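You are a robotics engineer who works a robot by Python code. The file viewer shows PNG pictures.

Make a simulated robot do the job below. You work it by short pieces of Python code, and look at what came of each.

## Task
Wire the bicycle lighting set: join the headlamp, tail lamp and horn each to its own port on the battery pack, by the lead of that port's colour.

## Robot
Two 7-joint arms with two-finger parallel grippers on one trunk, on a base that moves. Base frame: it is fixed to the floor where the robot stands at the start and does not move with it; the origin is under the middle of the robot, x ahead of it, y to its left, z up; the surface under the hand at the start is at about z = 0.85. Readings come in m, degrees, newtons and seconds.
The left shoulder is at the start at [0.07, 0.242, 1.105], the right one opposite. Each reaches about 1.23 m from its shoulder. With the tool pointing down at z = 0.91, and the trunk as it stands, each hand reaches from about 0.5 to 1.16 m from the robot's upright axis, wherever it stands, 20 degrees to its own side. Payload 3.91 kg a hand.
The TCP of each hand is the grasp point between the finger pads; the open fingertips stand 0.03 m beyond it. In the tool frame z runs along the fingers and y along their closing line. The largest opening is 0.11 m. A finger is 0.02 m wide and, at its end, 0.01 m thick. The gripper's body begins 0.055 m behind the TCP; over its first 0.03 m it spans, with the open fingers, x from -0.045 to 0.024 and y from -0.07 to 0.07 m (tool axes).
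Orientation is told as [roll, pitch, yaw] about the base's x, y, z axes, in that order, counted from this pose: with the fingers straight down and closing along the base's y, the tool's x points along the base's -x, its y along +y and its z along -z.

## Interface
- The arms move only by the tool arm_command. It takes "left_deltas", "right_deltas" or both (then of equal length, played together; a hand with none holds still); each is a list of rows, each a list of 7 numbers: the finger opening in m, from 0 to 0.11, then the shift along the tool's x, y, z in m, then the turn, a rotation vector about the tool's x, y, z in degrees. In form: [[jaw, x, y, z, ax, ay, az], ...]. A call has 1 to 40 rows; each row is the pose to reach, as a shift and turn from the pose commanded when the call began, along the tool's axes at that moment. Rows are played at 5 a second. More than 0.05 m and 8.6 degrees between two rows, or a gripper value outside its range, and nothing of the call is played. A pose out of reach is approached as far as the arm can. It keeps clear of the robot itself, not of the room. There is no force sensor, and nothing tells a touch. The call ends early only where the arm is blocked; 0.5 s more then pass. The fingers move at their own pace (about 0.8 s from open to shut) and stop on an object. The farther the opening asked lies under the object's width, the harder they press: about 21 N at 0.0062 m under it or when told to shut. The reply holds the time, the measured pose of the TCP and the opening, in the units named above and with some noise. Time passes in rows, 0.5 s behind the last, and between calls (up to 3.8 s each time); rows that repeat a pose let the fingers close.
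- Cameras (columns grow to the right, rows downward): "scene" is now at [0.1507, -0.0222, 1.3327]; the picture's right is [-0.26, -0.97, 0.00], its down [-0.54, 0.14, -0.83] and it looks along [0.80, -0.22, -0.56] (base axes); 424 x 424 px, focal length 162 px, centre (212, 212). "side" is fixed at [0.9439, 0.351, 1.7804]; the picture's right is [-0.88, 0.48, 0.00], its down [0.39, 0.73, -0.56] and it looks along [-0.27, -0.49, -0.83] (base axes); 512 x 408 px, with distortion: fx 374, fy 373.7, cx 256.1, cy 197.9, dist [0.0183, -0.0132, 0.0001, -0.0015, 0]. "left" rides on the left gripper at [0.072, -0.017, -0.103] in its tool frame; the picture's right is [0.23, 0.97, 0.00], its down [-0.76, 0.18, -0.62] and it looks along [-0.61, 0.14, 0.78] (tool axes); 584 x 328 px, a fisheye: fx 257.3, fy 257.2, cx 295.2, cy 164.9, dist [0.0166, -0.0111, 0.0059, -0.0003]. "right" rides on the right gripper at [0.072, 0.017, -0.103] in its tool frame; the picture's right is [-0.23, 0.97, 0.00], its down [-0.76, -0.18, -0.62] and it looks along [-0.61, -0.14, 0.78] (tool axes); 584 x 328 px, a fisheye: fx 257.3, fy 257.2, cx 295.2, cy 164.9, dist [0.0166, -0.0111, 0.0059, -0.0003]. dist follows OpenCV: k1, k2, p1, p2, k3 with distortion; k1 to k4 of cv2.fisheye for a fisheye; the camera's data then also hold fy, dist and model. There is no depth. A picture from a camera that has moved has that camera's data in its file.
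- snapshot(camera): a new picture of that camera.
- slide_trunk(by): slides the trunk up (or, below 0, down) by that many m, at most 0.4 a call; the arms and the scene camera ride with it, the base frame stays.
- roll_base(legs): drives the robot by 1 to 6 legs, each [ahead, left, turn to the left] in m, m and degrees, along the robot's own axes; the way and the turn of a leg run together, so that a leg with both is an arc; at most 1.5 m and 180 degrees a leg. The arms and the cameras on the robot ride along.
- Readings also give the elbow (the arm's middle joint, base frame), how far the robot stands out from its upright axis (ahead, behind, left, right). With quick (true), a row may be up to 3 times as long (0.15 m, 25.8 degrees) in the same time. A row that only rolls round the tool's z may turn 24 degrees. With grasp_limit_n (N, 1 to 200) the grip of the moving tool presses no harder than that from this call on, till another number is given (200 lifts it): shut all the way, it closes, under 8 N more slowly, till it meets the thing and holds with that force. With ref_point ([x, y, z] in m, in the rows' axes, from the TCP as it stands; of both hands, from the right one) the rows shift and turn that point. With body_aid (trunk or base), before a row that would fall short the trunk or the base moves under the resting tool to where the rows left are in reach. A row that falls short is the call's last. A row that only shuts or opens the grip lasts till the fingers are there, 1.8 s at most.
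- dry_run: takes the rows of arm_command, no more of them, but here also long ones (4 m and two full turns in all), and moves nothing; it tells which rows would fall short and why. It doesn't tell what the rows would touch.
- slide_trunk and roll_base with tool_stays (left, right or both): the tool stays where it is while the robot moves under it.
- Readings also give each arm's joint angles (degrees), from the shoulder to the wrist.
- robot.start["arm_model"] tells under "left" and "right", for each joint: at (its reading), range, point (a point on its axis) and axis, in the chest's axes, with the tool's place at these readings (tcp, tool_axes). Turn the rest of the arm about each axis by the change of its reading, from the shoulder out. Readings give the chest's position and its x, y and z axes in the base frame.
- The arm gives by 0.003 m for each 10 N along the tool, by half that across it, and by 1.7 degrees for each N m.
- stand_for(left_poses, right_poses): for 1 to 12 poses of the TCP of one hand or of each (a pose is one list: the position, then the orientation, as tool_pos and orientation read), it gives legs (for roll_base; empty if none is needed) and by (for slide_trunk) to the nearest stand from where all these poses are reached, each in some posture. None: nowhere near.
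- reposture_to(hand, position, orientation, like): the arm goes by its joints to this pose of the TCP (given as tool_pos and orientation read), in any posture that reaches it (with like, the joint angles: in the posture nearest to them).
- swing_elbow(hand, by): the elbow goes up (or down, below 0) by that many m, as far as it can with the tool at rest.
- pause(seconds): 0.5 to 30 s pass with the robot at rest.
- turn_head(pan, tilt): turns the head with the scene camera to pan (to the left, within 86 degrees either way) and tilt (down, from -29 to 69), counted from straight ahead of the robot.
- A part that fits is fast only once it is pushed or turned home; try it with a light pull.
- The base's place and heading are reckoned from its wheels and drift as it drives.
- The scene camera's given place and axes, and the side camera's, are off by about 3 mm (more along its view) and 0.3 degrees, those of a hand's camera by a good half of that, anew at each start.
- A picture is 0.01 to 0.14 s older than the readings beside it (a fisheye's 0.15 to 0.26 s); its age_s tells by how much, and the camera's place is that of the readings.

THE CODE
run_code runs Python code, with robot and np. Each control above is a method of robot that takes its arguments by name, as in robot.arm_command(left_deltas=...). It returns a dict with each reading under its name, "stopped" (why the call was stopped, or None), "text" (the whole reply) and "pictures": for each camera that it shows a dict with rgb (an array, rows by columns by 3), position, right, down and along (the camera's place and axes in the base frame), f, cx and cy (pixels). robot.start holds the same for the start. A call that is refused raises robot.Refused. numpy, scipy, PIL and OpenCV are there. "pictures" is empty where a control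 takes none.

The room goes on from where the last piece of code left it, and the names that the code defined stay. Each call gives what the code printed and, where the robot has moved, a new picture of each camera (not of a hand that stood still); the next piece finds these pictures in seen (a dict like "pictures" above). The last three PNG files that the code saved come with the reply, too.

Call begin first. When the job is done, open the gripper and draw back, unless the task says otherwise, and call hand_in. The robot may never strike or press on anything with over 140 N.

Request:
begin()

```text
The code runs in /workdir/runs/start0.
t: 0.0
left_tool_pos: [0.7659, 0.0669, 1.1455]
left_orientation: [0.0, 0.0, 0.1]
left_gripper_width: 0.1103
left_joint angles: [90.5, 28.8, -64.3, 97.4, 93.4, -115.4, 69.3]
left_elbow: [0.5587, 0.4761, 1.1235]
right_tool_pos: [0.7269, -0.5076, 1.2333]
right_orientation: [0.0, 0.0, 0.0]
right_gripper_width: 0.1098
right_joint angles: [100.2, -21.0, 67.1, 93.5, -101.6, -115.3, -76.9]
right_elbow: [0.5775, -0.0809, 1.2132]
trunk travel left (down, up): [-0.55, 0.39]
robot x, y, heading: [0.0012, -0.0011, -0.2]
stands out: [0.826, 0.27, 0.568, 0.578]
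chest position: [0.0127, 0.0005, 1.1045]
chest axes: [[0.9999, 0.0, -0.0112], [0.0, 1.0, -0.0007], [0.0112, 0.0007, 0.9999]]
head pan, tilt: [-15.1, 33.5]
at 0 s; pictures: scene, right, left, side
```

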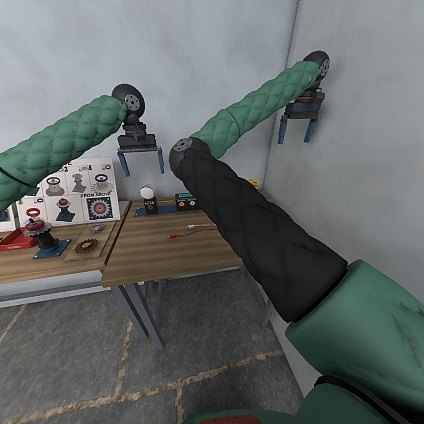

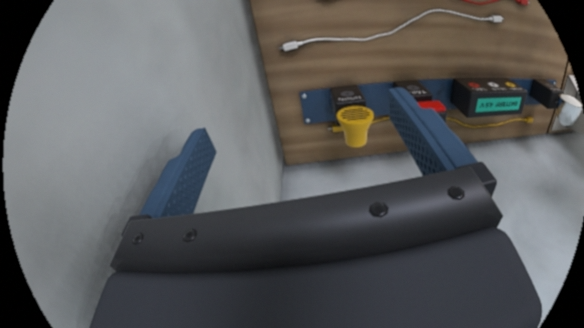

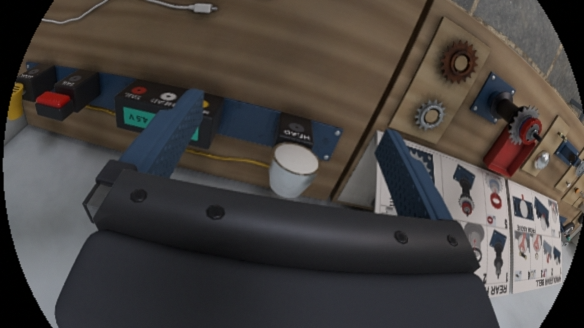

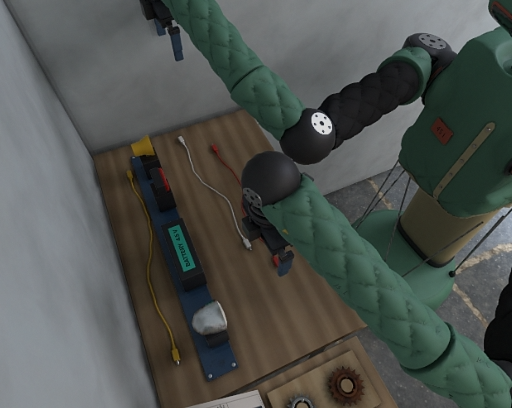

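```python
from PIL import Image
import cv2
st=robot.start
print(st.keys())
for k,v in st['pictures'].items():
    print(k,{a:(b if a!='rgb' else b.shape) for a,b in v.items()})
print(st['arm_model'])
def up(rgb,name,box=None,s=3):
    im=Image.fromarray(rgb)
    if box: im=im.crop(box)
    im=im.resize((int(im.width*s),int(im.height*s)),Image.BICUBIC)
    im.save(name)
up(st['pictures']['side']['rgb'],'a.png',(80,90,380,408),4)
up(st['pictures']['left']['rgb'],'b.png',(0,0,400,220),3.5)
up(st['pictures']['right']['rgb'],'c.png',(230,0,584,180),4)
```

```text
dict_keys(['stopped', 'text', 't', 'left_tool_pos', 'left_orientation', 'left_gripper_width', 'left_joint angles', 'left_elbow', 'right_tool_pos', 'right_orientation', 'right_gripper_width', 'right_joint angles', 'right_elbow', 'trunk travel left (down, up)', 'robot x, y, heading', 'stands out', 'chest position', 'chest axes', 'head pan, tilt', 'pictures', 'arm_model'])
scene {'position': array([ 0.1507, -0.0222,  1.3327]), 'right': array([-0.2607, -0.9654,  0.0036]), 'down': array([-0.5422,  0.1433, -0.828 ]), 'along': array([ 0.7988, -0.2178, -0.5608]), 'f': 162.0, 'cx': 212.0, 'cy': 212.0, 'age_s': 0.021, 'rgb': (424, 424, 3)}
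right {'position': array([ 0.6538, -0.492 ,  1.3369]), 'right': array([ 2.273e-01,  9.739e-01, -4.000e-04]), 'down': array([ 0.7627, -0.1777,  0.6219]), 'along': array([ 0.6055, -0.1416, -0.7831]), 'f': 257.3, 'cx': 295.2, 'cy': 164.9, 'fy': 257.2, 'dist': array([ 0.0166, -0.0111,  0.0059, -0.0003]), 'model': 'fisheye', 'age_s': 0.216, 'rgb': (328, 584, 3)}
left {'position': array([0.6936, 0.0491, 1.247 ]), 'right': array([-0.2267,  0.9739,  0.001 ]), 'down': array([0.7619, 0.1767, 0.6231]), 'along': array([ 0.6067,  0.1421, -0.7821]), 'f': 257.3, 'cx': 295.2, 'cy': 164.9, 'fy': 257.2, 'dist': array([ 0.0166, -0.0111,  0.0059, -0.0003]), 'model': 'fisheye', 'age_s': 0.25, 'rgb': (328, 584, 3)}
side {'position': array([0.9439, 0.351 , 1.7804]), 'right': array([-0.8792,  0.4765,  0.    ]), 'down': array([ 0.3949,  0.7285, -0.5598]), 'along': array([-0.2668, -0.4922, -0.8286]), 'f': 374.0, 'cx': 256.1, 'cy': 197.9, 'fy': 373.7, 'dist': array([ 0.0183, -0.0132,  0.0001, -0.0015,  0.    ]), 'model': 'radial', 'age_s': 0.064, 'rgb': (408, 512, 3)}
{'left': {'at': [90.54, 28.81, -64.34, 97.35, 93.45, -115.44, 69.31], 'range': [[-66.0, 170.0], [-23.0, 147.0], [-147.0, 147.0], [2.0, 144.0], [-164.0, 164.0], [-115.0, 115.0], [-172.0, 172.0]], 'point': [[0.0577, 0.1551, 0.0015], [0.0577, 0.2417, 0.0016], [0.1998, 0.3199, 0.0046], [0.5472, 0.473, 0.028], [0.6309, 0.352, 0.1003], [0.7361, 0.065, 0.248], [0.7373, 0.0651, 0.193]], 'axis': [[0.0, -1.0, -0.0007], [-0.0207, -0.0007, 0.9998], [-0.876, -0.482, -0.0185], [0.2273, -0.3787, -0.8972], [-0.3098, 0.8453, -0.4353], [-0.9352, -0.3534, -0.0207], [-0.0216, -0.0013, 0.9998]], 'slides': [False, False, False, False, False, False, False], 'tcp': [0.7402, 0.0653, 0.0581], 'tool_axes': [[-0.9998, -0.0001, -0.0216], [-0.0001, 1.0, 0.0013],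 [0.0216, 0.0013, -0.9998]]}, 'right': {'at': [100.16, -21.0, 67.14, 93.53, -101.58, -115.34, -76.94], 'range': [[-66.0, 170.0], [-23.0, 147.0], [-147.0, 147.0], [2.0, 144.0], [-164.0, 164.0], [-115.0, 115.0], [-172.0, 172.0]], 'point': [[0.0577, -0.1567, 0.0013], [0.0577, -0.2433, 0.0012], [0.2064, -0.1852, 0.0297], [0.5629, -0.0815, 0.1124], [0.6286, -0.211, 0.1888], [0.6946, -0.51, 0.3352], [0.6958, -0.51, 0.2802]], 'axis': [[0.0, -1.0, -0.0007], [0.1874, 0.0007, -0.9823], [0.917, 0.3582, 0.1752], [0.3094, -0.362, -0.8793], [0.1946, -0.881, 0.4311], [-0.974, -0.2256, -0.0215], [0.0217, 0.0013, -0.9998]], 'slides': [False, False, False, False, False, False, False], 'tcp': [0.6988, -0.5098, 0.1452], 'tool_axes': [[-0.9998, 0.0003, -0.0217], [0.0002, 1.0, 0.0013], [0.0217, 0.0013, -0.9998]]}}
at 0 s; pictures: a.png, b.png, c.png
```

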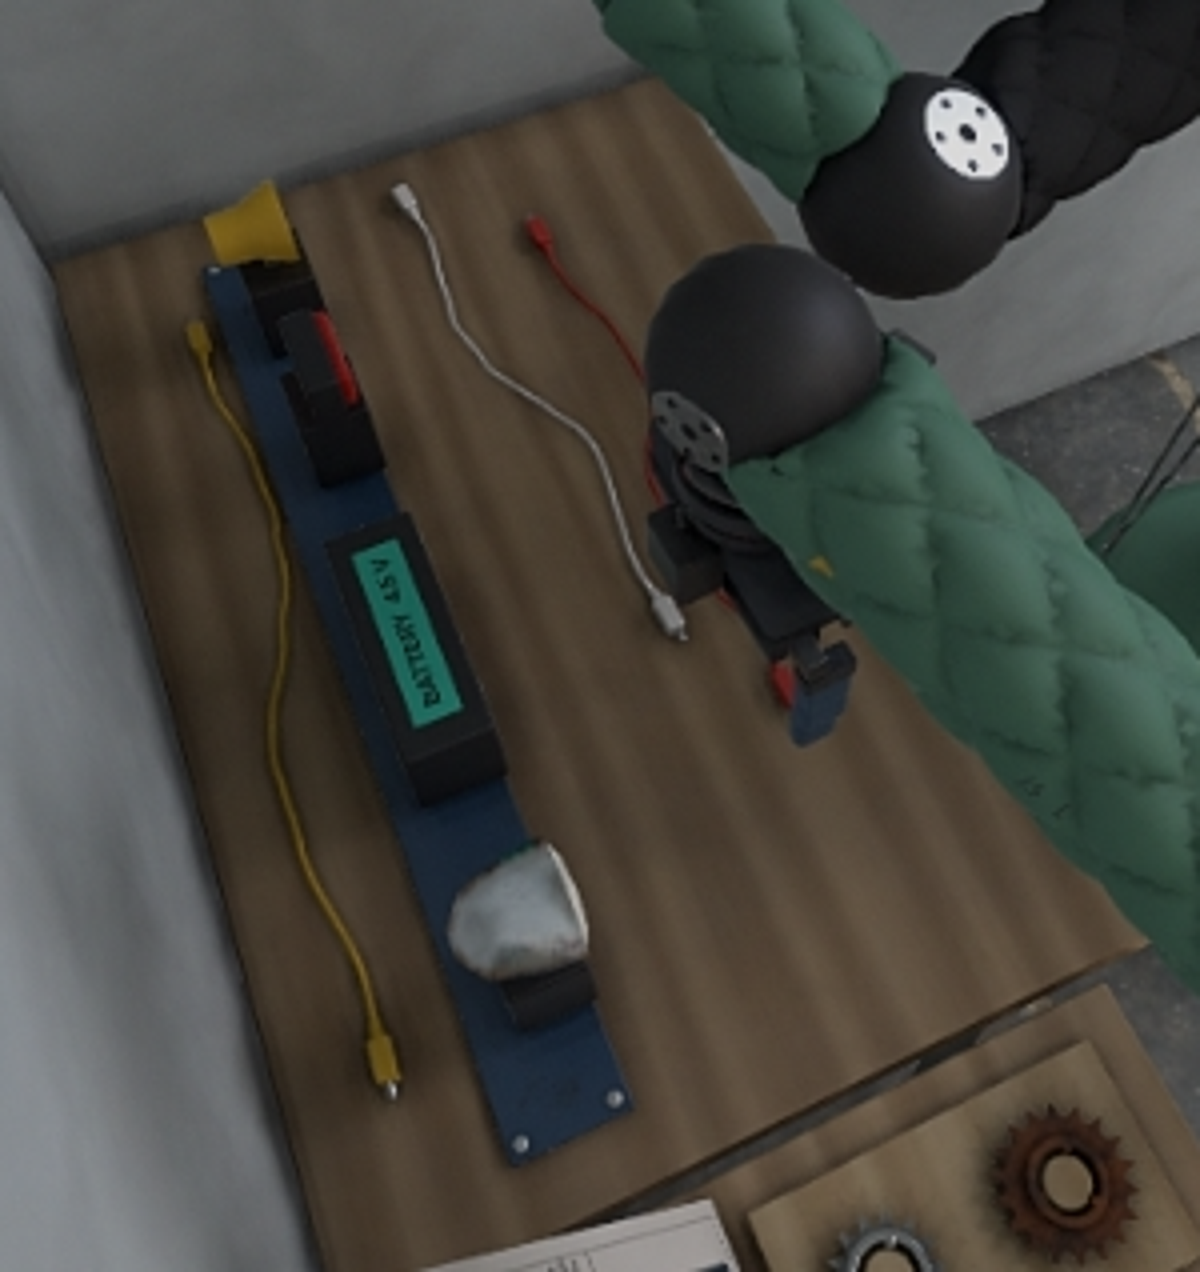

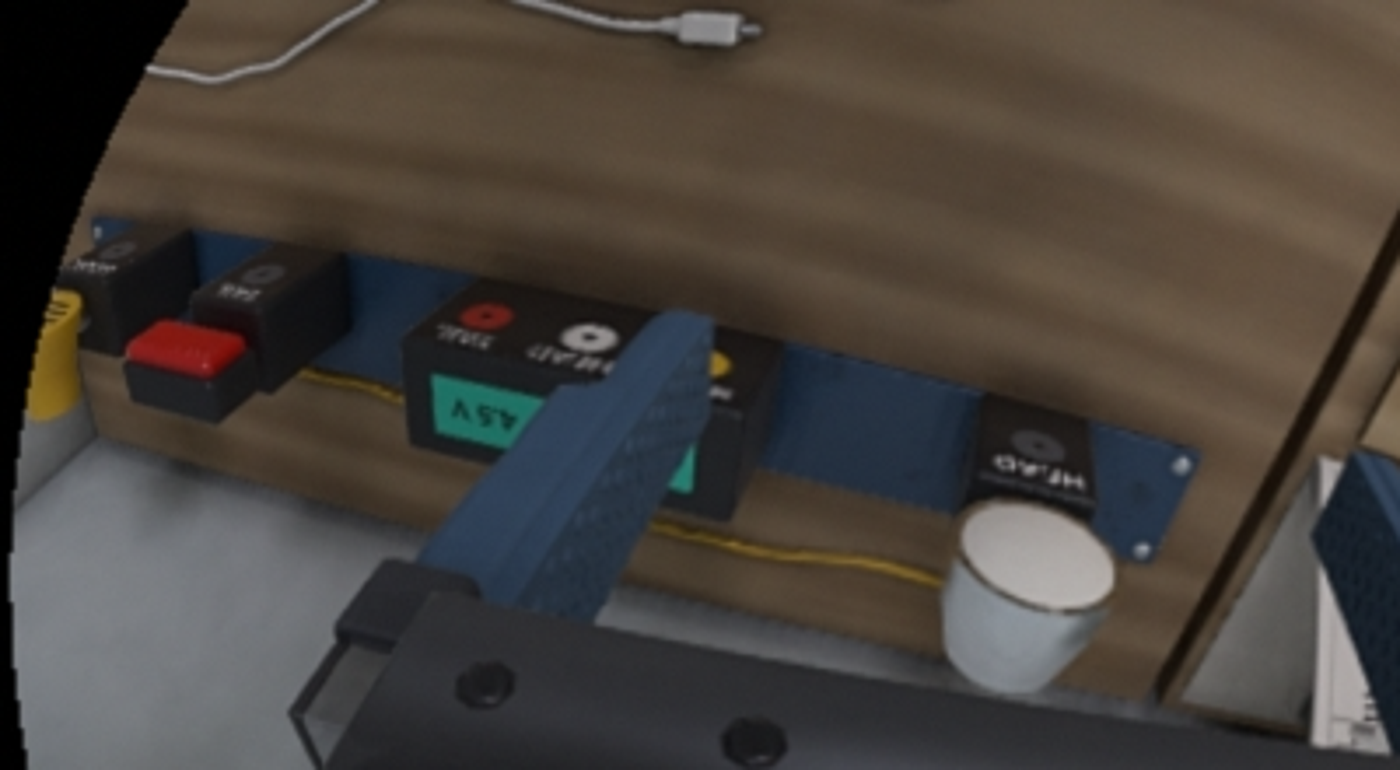

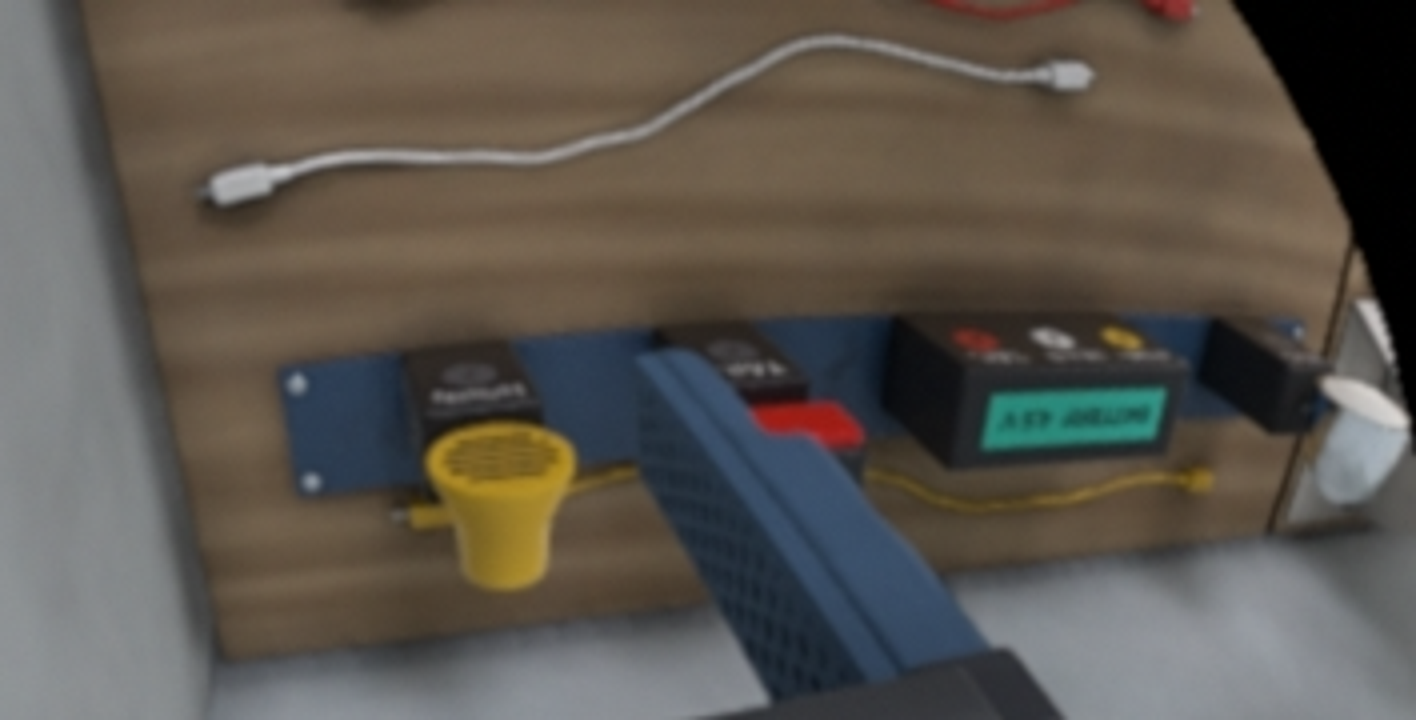

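```python
from scipy.spatial.transform import Rotation as Rot
import time
np.set_printoptions(precision=4,suppress=True,linewidth=150)
R0=np.diag([-1.,1,-1])
def rpy2R(o): return Rot.from_euler('xyz',o,degrees=True).as_matrix()@R0
def R2rpy(R): return Rot.from_matrix(R@R0.T).as_euler('xyz',degrees=True)
def Kof(c): return np.array([[c['f'],0,c['cx']],[0,c.get('fy',c['f']),c['cy']],[0,0,1.]])
def Rc(c):
    M=np.array([c['right'],c['down'],c['along']]).T
    u,s,vt=np.linalg.svd(M); return u@vt
def ray(c,uv):
    p=np.array(uv,float).reshape(1,1,2)
    if c.get('model')=='fisheye':
        x=(p[0,0,0]-c['cx'])/c['f']; y=(p[0,0,1]-c['cy'])/c['fy']
        td=np.hypot(x,y); th=td; k=c['dist']
        for i in range(20):
            th=td/(1+k[0]*th**2+k[1]*th**4+k[2]*th**6+k[3]*th**8)
        d=np.array([x/td*np.sin(th),y/td*np.sin(th),np.cos(th)]) if td>1e-9 else np.array([0,0,1.])
    elif c.get('model')=='radial':
        q=cv2.undistortPoints(p,Kof(c),np.array(c['dist']))[0,0]; d=np.array([q[0],q[1],1])
    else:
        d=np.array([(uv[0]-c['cx'])/c['f'],(uv[1]-c['cy'])/c['f'],1])
    d=Rc(c)@d
    return np.array(c['position']),d/np.linalg.norm(d)
def proj(c,P):
    P=np.array(P,float); one=P.ndim==1; P=P.reshape(-1,3)
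    q=(P-c['position'])@Rc(c)
    if c.get('model')=='fisheye':
        r=np.hypot(q[:,0],q[:,1])+1e-12; th=np.arctan2(r,q[:,2]); k=c['dist']
        td=th*(1+k[0]*th**2+k[1]*th**4+k[2]*th**6+k[3]*th**8)
        o=np.stack([c['f']*td*q[:,0]/r+c['cx'],c['fy']*td*q[:,1]/r+c['cy']],1)
    elif c.get('model')=='radial':
        o=cv2.projectPoints(q,np.zeros(3),np.zeros(3),Kof(c),np.array(c['dist']))[0][:,0]
    else:
        o=np.stack([c['f']*q[:,0]/q[:,2]+c['cx'],c['f']*q[:,1]/q[:,2]+c['cy']],1)
    return o[0] if one else o
def onz(c,uv,z):
    o,d=ray(c,uv); return o+d*(z-o[2])/d[2]
def tri(obs):
    A=np.zeros((3,3));b=np.zeros(3);rs=[]
    for c,uv in obs:
        o,d=ray(c,uv);M=np.eye(3)-np.outer(d,d);A+=M;b+=M@o;rs.append((o,M))
    P=np.linalg.solve(A,b)
    return P,np.array([np.linalg.norm(M@(P-o)) for o,M in rs])
P0=st['pictures']
S=lambda x,y:(80+x/4-.5,90+y/4-.5)
L=lambda x,y:(x/3.5-.5,y/3.5-.5)
Rr=lambda x,y:(230+x/4-.5,y/4-.5)
print('white L',tri([(P0['side'],S(668,613)),(P0['left'],L(708,29)),(P0['right'],Rr(1071,75))]))
print('white R',tri([(P0['side'],S(405,200)),(P0['right'],Rr(240,186))]))
print('screw FL',tri([(P0['side'],S(615,1098)),(P0['left'],L(1181,465))]))
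print('screw BL',tri([(P0['side'],S(520,1143)),(P0['left'],L(1142,550))]))
print('screw BR',tri([(P0['side'],S(214,271)),(P0['right'],Rr(311,482))]))
print('screw FR',tri([(P0['left'],L(97,232)),(P0['right'],Rr(297,383))]))
print('red port',tri([(P0['left'],L(487,316)),(P0['right'],Rr(975,340))]))
print('white port',tri([(P0['left'],L(589,337)),(P0['right'],Rr(1050,338))]))
print('yel port',tri([(P0['left'],L(708,363)),(P0['right'],Rr(1120,338))]))
print('tail port',tri([(P0['left'],L(264,273)),(P0['right'],Rr(731,349))]))
print('horn port',tri([(P0['left'],L(119,249)),(P0['right'],Rr(470,373))]))
for n,p in dict(yL=(383,1060),yR=(199,340),rR=(540,233),rL=(784,683),c1=(55,265),c2=(660,78),c3=(1148,945)).items():
    print(n,onz(P0['side'],S(*p),0.855))
```

```text
white L (array([ 0.7393, -0.0784,  0.8596]), array([0.0023, 0.0012, 0.0024]))
white R (array([ 0.7531, -0.5265,  0.8526]), array([0.0012, 0.0012]))
screw FL (array([0.911 , 0.1788, 0.8488]), array([0.0008, 0.0008]))
screw BL (array([0.9685, 0.1746, 0.8494]), array([0.0003, 0.0003]))
screw BR (array([ 0.9171, -0.5277,  0.8516]), array([0.0015, 0.0015]))
screw FR (array([ 0.8576, -0.5219,  0.8543]), array([0.0009, 0.0009]))
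red port (array([ 0.8705, -0.1661,  0.8984]), array([0.0004, 0.0004]))
white port (array([ 0.8742, -0.1123,  0.8981]), array([0.0005, 0.0005]))
yel port (array([ 0.8791, -0.0549,  0.8965]), array([0.0004, 0.0004]))
tail port (array([ 0.8598, -0.3108,  0.8973]), array([0.0007, 0.0007]))
horn port (array([ 0.8507, -0.4399,  0.8968]), array([0.0004, 0.0004]))
yL [1.0197 0.0978 0.855 ]
yR [ 0.9506 -0.4637  0.855 ]
rR [ 0.6712 -0.4384  0.855 ]
rL [0.6964 0.0038 0.855 ]
c1 [ 1.0282 -0.5922  0.855 ]
c2 [ 0.5003 -0.5537  0.855 ]
c3 [0.5889 0.2575 0.855 ]
at 0 s; pictures: none, as the robot has not moved
```

```python
for i in range(5):
    r=robot.pause(seconds=0.5)
    print(r['t'],r['left_tool_pos'],r['left_orientation'],r['right_tool_pos'],r['right_orientation'],r['left_gripper_width'], r['robot x, y, heading'])
r=robot.snapshot(camera='left'); print(r.keys()); print(r['text'])
print({a:b for a,b in r['pictures']['left'].items() if a!='rgb'})
up(P0['right']['rgb'],'c.png',None,2.5)
up(P0['side']['rgb'],'a.png',None,2.5)
up(P0['scene']['rgb'],'b.png',None,3)
```

```text
0.5 [0.7659, 0.0658, 1.1444] [0.0, 0.1, 0.1] [0.7272, -0.5072, 1.2331] [0.0, 0.1, 0.0] 0.1103 [0.0012, -0.0011, -0.2]
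1.0 [0.7658, 0.0657, 1.1444] [0.0, 0.1, 0.1] [0.7271, -0.5073, 1.2331] [0.0, 0.1, 0.0] 0.1103 [0.0012, -0.0011, -0.2]
1.5 [0.7658, 0.0657, 1.1444] [0.0, 0.1, 0.1] [0.7271, -0.5073, 1.2331] [0.0, 0.1, 0.0] 0.1103 [0.0012, -0.0011, -0.2]
2.0 [0.7658, 0.0657, 1.1444] [0.0, 0.1, 0.1] [0.7271, -0.5073, 1.2331] [0.0, 0.1, 0.0] 0.1103 [0.0012, -0.0011, -0.2]
2.5 [0.7658, 0.0657, 1.1444] [0.0, 0.1, 0.1] [0.7271, -0.5073, 1.2331] [0.0, 0.1, 0.0] 0.1103 [0.0012, -0.0011, -0.2]
dict_keys(['stopped', 'text', 'taken', 'pictures'])
taken
{'position': array([0.6939, 0.0494, 1.2465]), 'right': array([-0.2268,  0.9739,  0.0007]), 'down': array([0.7625, 0.177 , 0.6224]), 'along': array([ 0.606 ,  0.1417, -0.7827]), 'f': 257.3, 'cx': 295.2, 'cy': 164.9, 'fy': 257.2, 'dist': array([ 0.0166, -0.0111,  0.0059, -0.0003]), 'model': 'fisheye', 'age_s': 0.232}
at 3 s; pictures: scene, side, c.png, a.png, b.png
```

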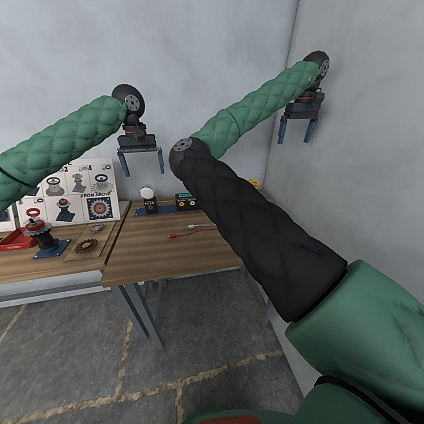

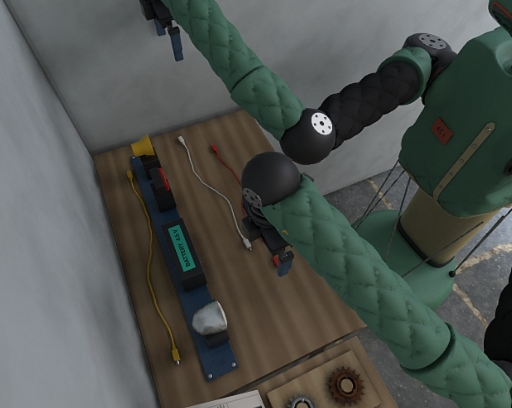

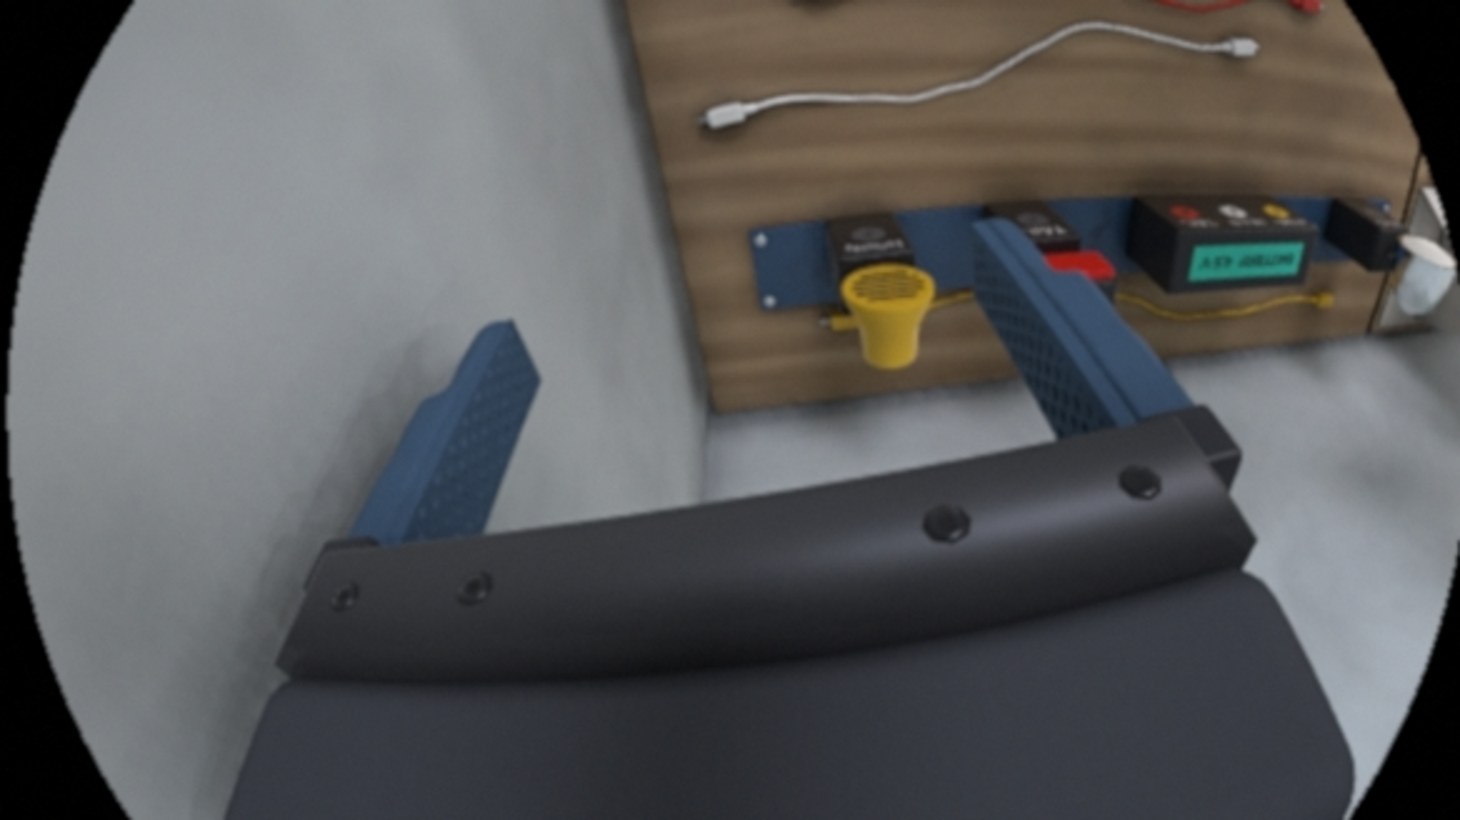

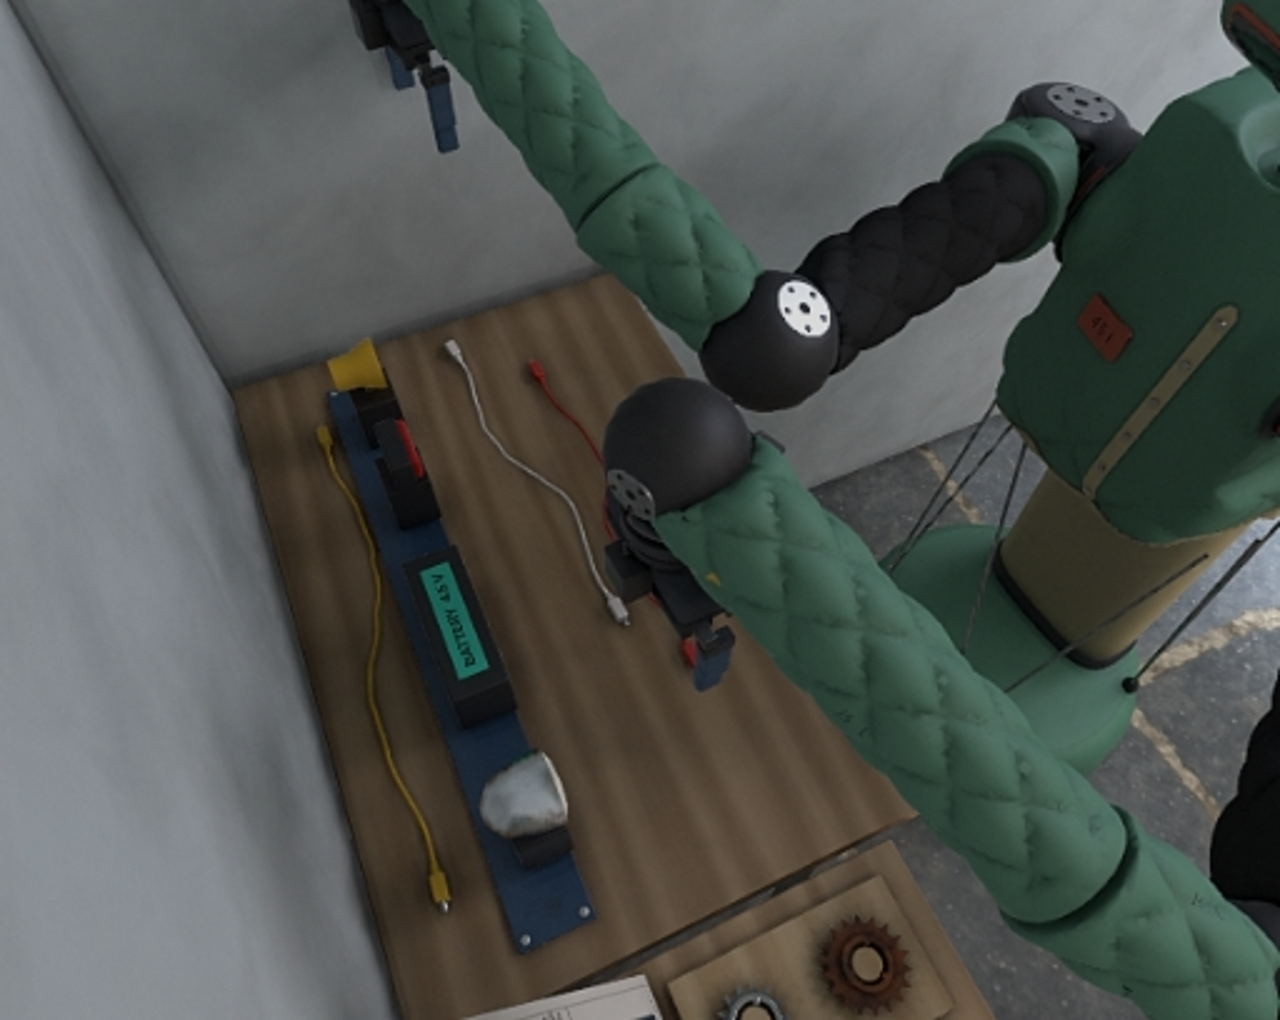

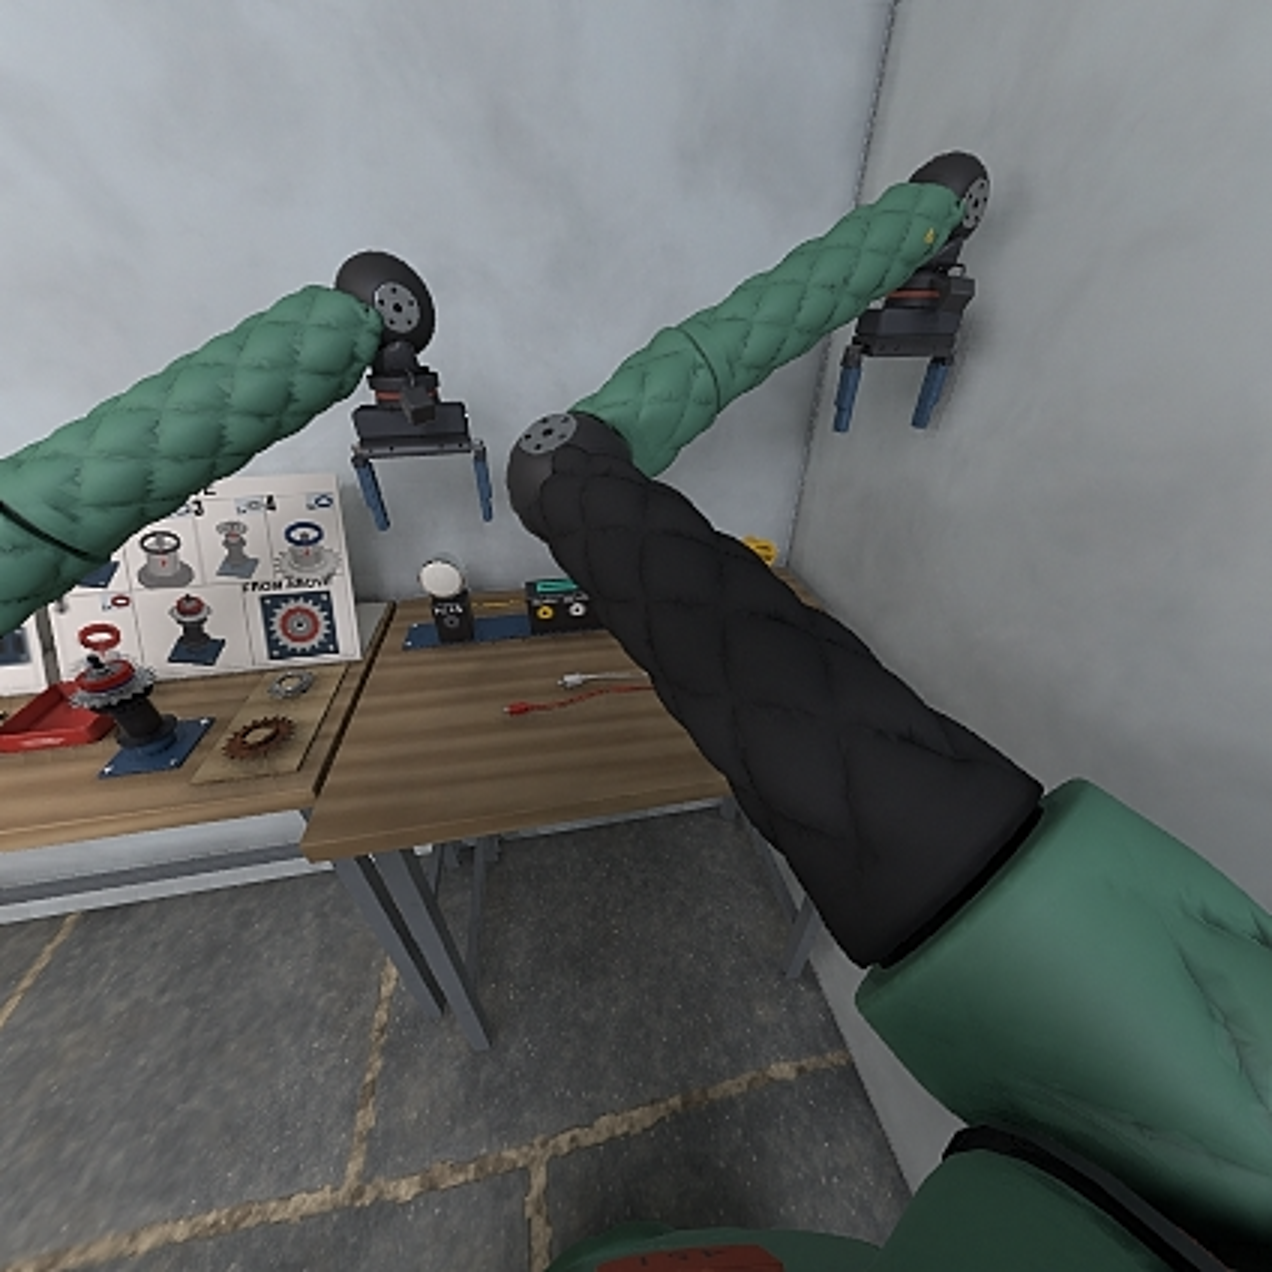

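```python
from scipy.spatial.transform import Slerp
last=robot.pause(seconds=0.5)
cmd={h:[np.array(last[h+'_tool_pos'],float),rpy2R([0,0,0]),0.11] for h in('left','right')}
def meas(h,r=None):
    r=r or last
    return np.array(r[h+'_tool_pos'],float),rpy2R(r[h+'_orientation'])
def path(h,wps,step=0.025,astep=5.):
    # wps: list of (p,R,jaw); None keeps
    p,R,j=cmd[h]; out=[]
    for w in wps:
        p1=p if w[0] is None else np.array(w[0],float)
        R1=R if w[1] is None else (np.array(w[1]) if np.ndim(w[1])==2 else rpy2R(w[1]))
        j1=j if len(w)<3 or w[2] is None else w[2]
        rv=Rot.from_matrix(R.T@R1).as_rotvec()
        n=max(1,int(np.ceil(np.linalg.norm(p1-p)/step-1e-6)),int(np.ceil(np.degrees(np.linalg.norm(rv))/astep-1e-6)))
        for i in range(1,n+1):
            s=i/n; out.append((p+(p1-p)*s,R@Rot.from_rotvec(rv*s).as_matrix(),j1))
        p,R,j=p1,R1,j1
    return out
def rows(h,poses):
    p0,Rb,_=cmd[h]
    return [[float(j)]+[float(x) for x in Rb.T@(p-p0)]+[float(x) for x in Rot.from_matrix(Rb.T@R).as_rotvec(degrees=True)] for p,R,j in poses]
def status(hs=('left','right')):
    for h in hs:
        print(h,last[h+'_tool_pos'],last[h+'_orientation'],'w',last[h+'_gripper_width'],'| cmd',cmd[h][0],R2rpy(cmd[h][1]).round(1),'| elb',last[h+'_elbow'],'q',last[h+'_joint angles'])
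def go(left=None,right=None,step=0.025,astep=5.,quiet=False,**kw):
    global last
    ps={h:path(h,w,step,astep) for h,w in(('left',left),('right',right)) if w}
    n=max(len(v) for v in ps.values())
    for h in ps: ps[h]+= [ps[h][-1]]*(n-len(ps[h]))
    for i in range(0,n,40):
        a={h+'_deltas':rows(h,ps[h][i:i+40]) for h in ps}
        r=robot.arm_command(**a,**kw); last=r
        if r['stopped']:
            print('STOPPED',r['stopped'],'\n',r['text'])
            for h in ps:
                p,R=meas(h); cmd[h]=[p,R,ps[h][i][2]]
            return False
        for h in ps: cmd[h]=list(ps[h][i:i+40][-1])
        for h in ps:
            e=np.linalg.norm(meas(h)[0]-cmd[h][0])
            if e>0.006: print('OFF',h,e,r['text']); 
    if not quiet: status(list(ps))
    return True
def dry(h,wps):
    ps=path(h,wps,0.1,20)
    r=robot.dry_run(**{h+'_deltas':rows(h,ps)}); print(r['text'])
def snap(c):
    return robot.snapshot(camera=c)['pictures'][c]
dry('right',[((0.72,-0.44,1.2),None),((0.74,-0.42,1.05),[0,-25,0])])
dry('left',[((0.76,0.05,1.0),[0,-30,-4.4]),((0.78,-0.1,0.97),None)])
```

```text
right hand would fall short: row 1, 2, 3 (row 1: joint 2, 6 at its end (1 is at the shoulder); short by 0.046 m and 0.0 degrees; another posture of the arm reaches the last pose; with body_aid the robot looks for a place from which the rows are in reach)
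left hand would fall short: row 4 (row 4: the arm would meet the other arm; short by 0.068 m and 0.0 degrees; the last pose is in reach with the trunk moved by 0.05 m; with body_aid the robot looks for a place from which the rows are in reach)
at 3 s; pictures: scene, side
```

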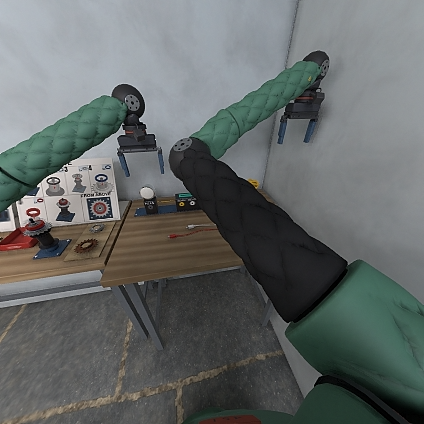

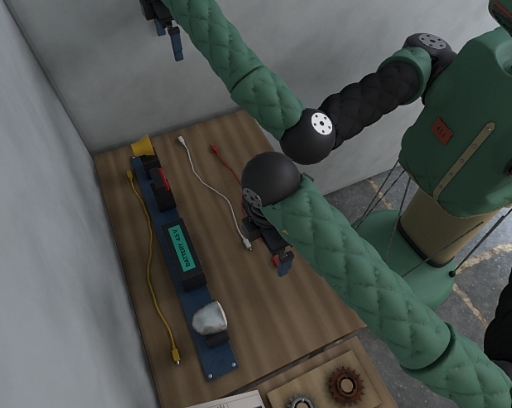

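```python
from scipy.optimize import least_squares
AM=st['arm_model']
def chest(r=None):
    r=r or last
    return np.array(r['chest position']),np.array(r['chest axes']).T
def fk(h,q,ch=None):
    m=AM[h]; cp,cR=ch or chest()
    R=np.eye(3);t=np.zeros(3);pts=[]
    for i in range(7):
        a=np.array(m['axis'][i]);a=a/np.linalg.norm(a);p=np.array(m['point'][i])
        pts.append(R@p+t)
        Ri=Rot.from_rotvec(a*np.radians(q[i]-m['at'][i])).as_matrix()
        t=R@(p-Ri@p)+t;R=R@Ri
    tcp=R@np.array(m['tcp'])+t; Rt=R@np.array(m['tool_axes']).T
    return cp+cR@tcp,cR@Rt,np.array([cp+cR@p for p in pts])
print(fk('right',last['right_joint angles']))
def ik(h,p,R,q0,ch=None,elb=None):
    rg=np.array(AM[h]['range'])
    def f(q):
        a,b,pts=fk(h,q,ch)
        e=[(a-p)*100,Rot.from_matrix(b@R.T).as_rotvec()*30]
        if elb is not None: e.append((pts[3]-elb)*0.3)
        return np.concatenate(e)
    s=least_squares(f,np.clip(q0,rg[:,0]+1,rg[:,1]-1),bounds=(rg[:,0],rg[:,1]),max_nfev=60)
    return s.x,np.linalg.norm(s.fun[:6]),fk(h,s.x,ch)[2][3]
rng=np.random.default_rng(0)
def sols(h,p,o,ch=None,n=25):
    rg=np.array(AM[h]['range']);out=[]
    for i in range(n):
        q,e,el=ik(h,np.array(p),rpy2R(o),rng.uniform(rg[:,0],rg[:,1]),ch)
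        if e<0.05: out.append((q,el))
    out.sort(key=lambda x:x[1][1])
    for q,el in out: print(q.round(0),el.round(2))
cp,cR=chest()
print('base +0.2, trunk+0.15'); sols('right',(0.82,-0.44,0.915),(0,-30,-4.4),(cp+[0,0.2,0.15],cR))
print('base 0, trunk+0.15'); sols('right',(0.82,-0.44,0.915),(0,-30,-4.4),(cp+[0,0.,0.15],cR))
```

```text
(array([ 0.7133, -0.5093,  1.2419]), array([[-1.    ,  0.0007,  0.0094],
       [ 0.0008,  1.    , -0.0009],
       [-0.0094, -0.0009, -1.    ]]), array([[ 0.0704, -0.1562,  1.1053],
       [ 0.0704, -0.2428,  1.1052],
       [ 0.2194, -0.1847,  1.1319],
       [ 0.5769, -0.0809,  1.2101],
       [ 0.6436, -0.2103,  1.2859],
       [ 0.7115, -0.509 ,  1.4319],
       [ 0.712 , -0.5092,  1.3769]]))
base +0.2, trunk+0.15
[  76.   73.  -92.   91. -109.   48. -150.] [ 0.26 -0.55  1.21]
[  71.   73.  -86.   91. -110.   50. -150.] [ 0.25 -0.55  1.2 ]
[ -64.  115.   34.   91.  -99.   32. -143.] [ 0.3  -0.52  1.34]
[ 116.   65. -147.   91.   82.  -31.   37.] [ 0.31 -0.52  1.34]
[ 30.  63. -28.  91.  57. -67.  19.] [ 0.23 -0.51  1.04]
[ 30.  62. -27.  91.  57. -67.  19.] [ 0.23 -0.51  1.04]
[-53. 141.  -5.  91. -27.   4. 172.] [ 0.43 -0.38  1.48]
[  25.   29.   14.   91. -153.   92.  172.] [ 0.3  -0.31  0.84]
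[  25.   28.   15.   91. -154.   93.  171.] [ 0.3  -0.3   0.84]
[117.  10. 147.  91.  99.  32.  76.] [ 0.56 -0.16  1.46]
[116.  10. 146.  91.  99.  33.  76.] [ 0.56 -0.15  1.46]
[101.  -5. 124.  91. -66. -54. -95.] [ 0.61 -0.02  1.34]
[ 52.  -7.  61.  91. -24. -94. -57.] [ 0.51 -0.    0.94]
[ 88. -12. 106.  91. 124.  68.  94.] [0.61 0.03 1.22]
base 0, trunk+0.15
[ 72.  65. -86. 103.  56. -59.  52.] [ 0.32 -0.72  1.17]
[ 81.  64. -97. 103.  57. -56.  55.] [ 0.33 -0.72  1.21]
[ 64.  64. -76. 103.  54. -62.  50.] [ 0.32 -0.71  1.15]
[ 52.  62. -60. 103.  52. -67.  46.] [ 0.31 -0.7   1.1 ]
[ 50.  61. -58. 103.  51. -68.  45.] [ 0.3  -0.7   1.09]
[ 48.  60. -54. 103.  50. -70.  44.] [ 0.3  -0.7   1.07]
[ 45.  60. -51. 103.  50. -71.  43.] [ 0.3  -0.7   1.06]
[ 105.   60. -129.  103.   61.  -45.   64.] [ 0.37 -0.69  1.31]
[ 113.   55. -142.  103. -118.   39. -111.] [ 0.38 -0.67  1.36]
[116. -12. 147. 103. 117.  34.  76.] [ 0.56 -0.15  1.46]
[116. -12. 147. 103. 117.  34.  76.] [ 0.56 -0.15  1.46]
[ 116.  -12.  146.  103.  -63.  -35. -104.] [ 0.56 -0.15  1.46]
[ 36. -14.  36. 103. 163.  98. 145.] [ 0.4  -0.13  0.84]
[ 38. -17.  39. 103. 160.  97. 142.] [ 0.41 -0.11  0.86]
[111. -18. 139. 103. 118.  41.  82.] [ 0.57 -0.1   1.42]
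[107. -22. 132. 103. -60. -48. -93.] [ 0.57 -0.06  1.38]
at 3 s; pictures: none, as the robot has not moved
```

```python
print(onz(P0['side'],(820/2.5,485/2.5),0),onz(P0['side'],(995/2.5,425/2.5),0))
print(onz(P0['scene'],(812/3,975/3),0),onz(P0['scene'],(910/3,1190/3),0))
print('corner', tri([(P0['side'],(60/2.5,85/2.5)),(P0['right'],(700/2.5,470/2.5))]))
for c,uv in [('side',(60/2.5,85/2.5)),('side',(215/2.5,360/2.5)),('scene',(880/3,60/3)),('scene',(790/3,560/3)),('right',(702/2.5,490/2.5))]:
    o,d=ray(P0[c],uv); print(c,o[:2],d[:2]/np.linalg.norm(d[:2]), [ (o+d*(x-o[0])/d[0]).round(3) for x in (1.03,1.05,1.07)])
r=robot.turn_head(pan=70,tilt=55); last=r
s=snap('scene'); up(s['rgb'],'a.png',None,2.5)
```

```text
[-0.0081 -0.5322  0.    ] [-0.4805 -0.4768  0.    ]
[ 0.5331 -0.5701  0.    ] [ 0.1807 -0.5532  0.    ]
corner (array([ 0.9565, -0.6015,  1.1731]), array([0.1198, 0.1198]))
side [0.9439 0.351 ] [ 0.0921 -0.9957] [array([ 1.03 , -0.58 ,  1.286]), array([ 1.05 , -0.796,  1.172]), array([ 1.07 , -1.012,  1.057])]
side [0.9439 0.351 ] [ 0.091  -0.9959] [array([ 1.03 , -0.592,  0.912]), array([ 1.05 , -0.81 ,  0.711]), array([ 1.07 , -1.029,  0.509])]
scene [ 0.1507 -0.0222] [ 0.8324 -0.5541] [array([ 1.03 , -0.608,  1.616]), array([ 1.05 , -0.621,  1.622]), array([ 1.07 , -0.634,  1.629])]
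scene [ 0.1507 -0.0222] [ 0.8262 -0.5633] [array([ 1.03 , -0.622,  0.86 ]), array([ 1.05 , -0.635,  0.85 ]), array([ 1.07 , -0.649,  0.839])]
right [ 0.6538 -0.492 ] [ 0.9529 -0.3031] [array([ 1.03 , -0.612,  0.949]), array([ 1.05 , -0.618,  0.928]), array([ 1.07 , -0.624,  0.907])]
at 5 s; pictures: scene, side, a.png
```

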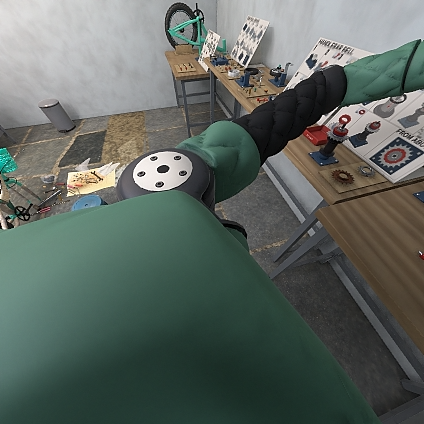

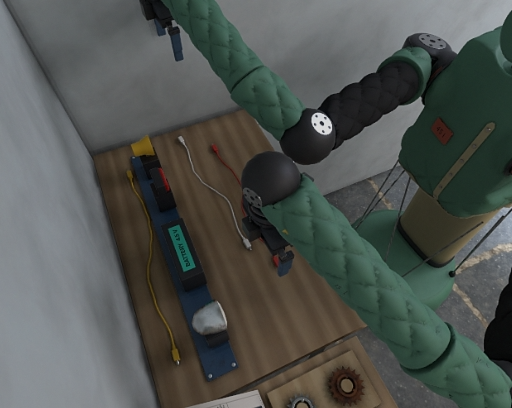

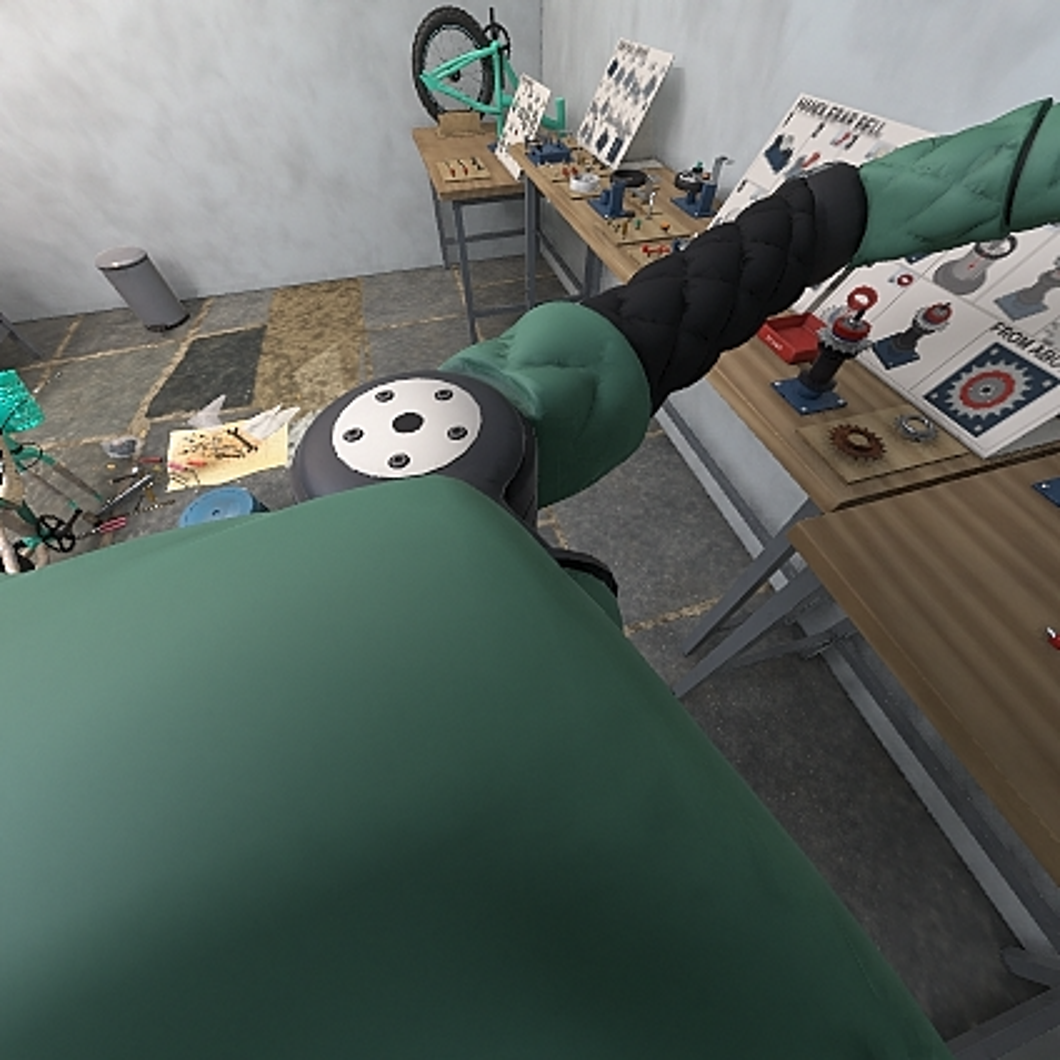

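```python
for uv in [(220,510),(230,455),(110,525),(60,530),(265,505)]:
    print(uv,onz(s,np.array(uv)/2.5,0.02))
sd=seen['side'];im=cv2.resize(sd['rgb'],None,fx=2.5,fy=2.5,interpolation=cv2.INTER_CUBIC)
for cy_,col in((0,(255,255,0)),(0.32,(255,0,0))):
  for a in np.linspace(0,2*np.pi,60):
    u=proj(sd,[0.28*np.cos(a),cy_+0.28*np.sin(a),0.02])*2.5
    cv2.circle(im,(int(u[0]),int(u[1])),2,col,-1)
Image.fromarray(im).save('a.png')
```

```text
(220, 510) [-0.7576  1.4371  0.02  ]
(230, 455) [-0.7374  1.7603  0.02  ]
(110, 525) [-1.1625  1.5084  0.02  ]
(60, 530) [-1.343   1.5498  0.02  ]
(265, 505) [-0.5864  1.4007  0.02  ]
at 5 s; pictures: a.png
```

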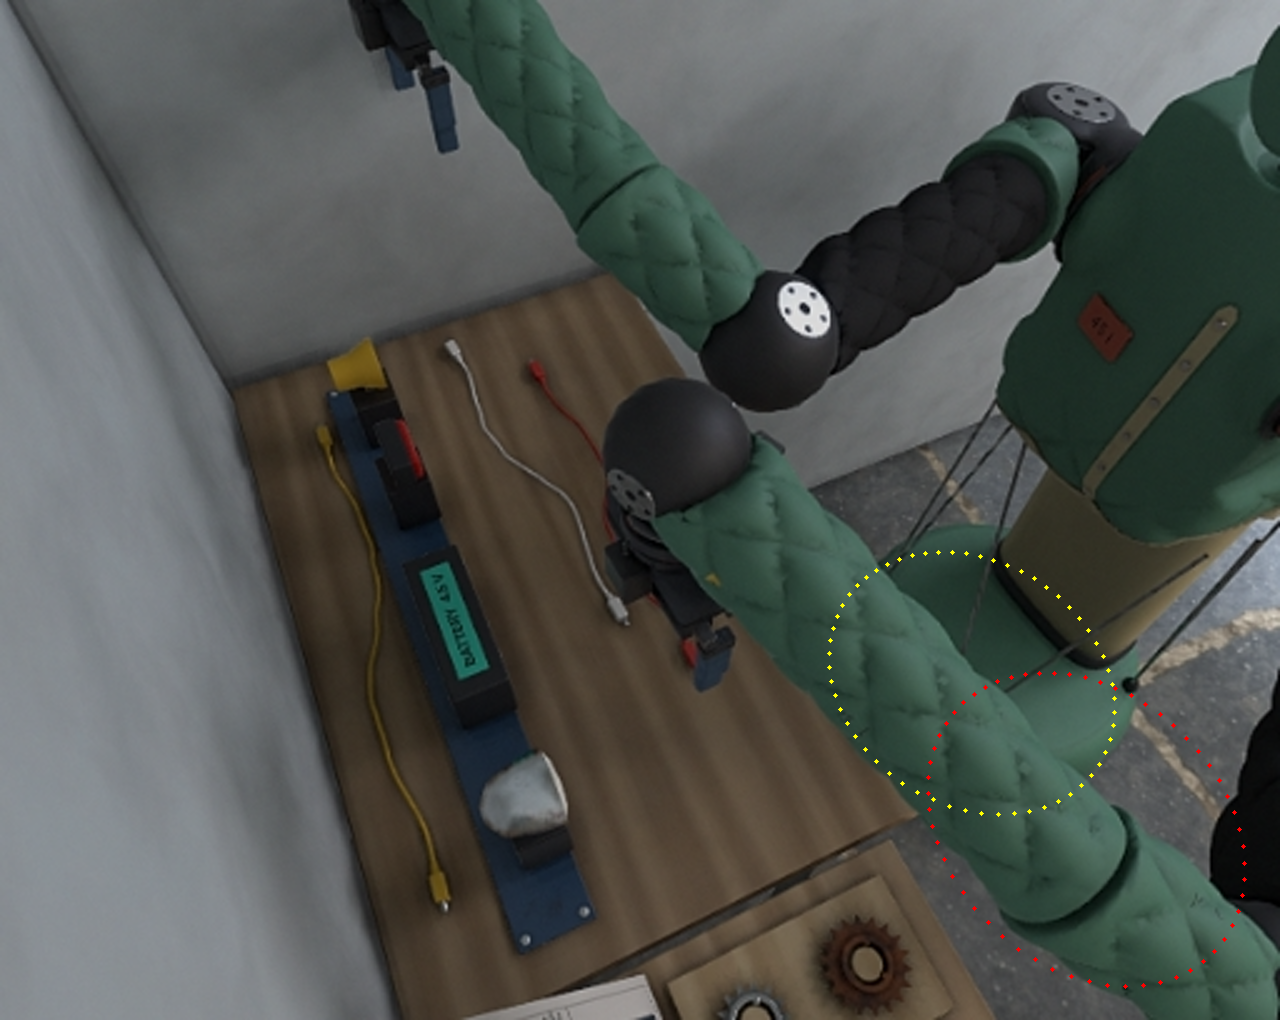

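```python
def resync(hs=('left','right')):
    for h in hs:
        p,R=meas(h); cmd[h]=[p,R,cmd[h][2]]
last=robot.turn_head(pan=-10,tilt=35)
last=robot.slide_trunk(by=0.15); print(last['stopped'])
last=robot.roll_base(legs=[[0,0.34,0]]); print(last['text'])
resync()
```

```text
None
t: 12.6
left_tool_pos: [0.7665, 0.4161, 1.2946]
left_orientation: [0.0, 0.1, 0.2]
left_gripper_width: 0.1103
left_joint angles: [90.8, 28.9, -64.5, 97.5, 93.8, -115.4, 69.5]
left_elbow: [0.5617, 0.821, 1.2749]
right_tool_pos: [0.7291, -0.1603, 1.3846]
right_orientation: [-0.1, 0.2, 0.2]
right_gripper_width: 0.1098
right_joint angles: [100.4, -21.1, 67.2, 93.6, -101.9, -115.3, -77.1]
right_elbow: [0.5794, 0.2658, 1.3603]
trunk travel left (down, up): [-0.698, 0.242]
robot x, y, heading: [-0.0023, 0.3476, 0.2]
stands out: [0.826, 0.27, 0.571, 0.576]
chest position: [0.014, 0.3457, 1.2527]
chest axes: [[0.9999, 0.0035, -0.0112], [-0.0035, 1.0, -0.0016], [0.0111, 0.0017, 0.9999]]
head pan, tilt: [-10.0, 35.1]
at 13 s; pictures: scene, right, left, side
```

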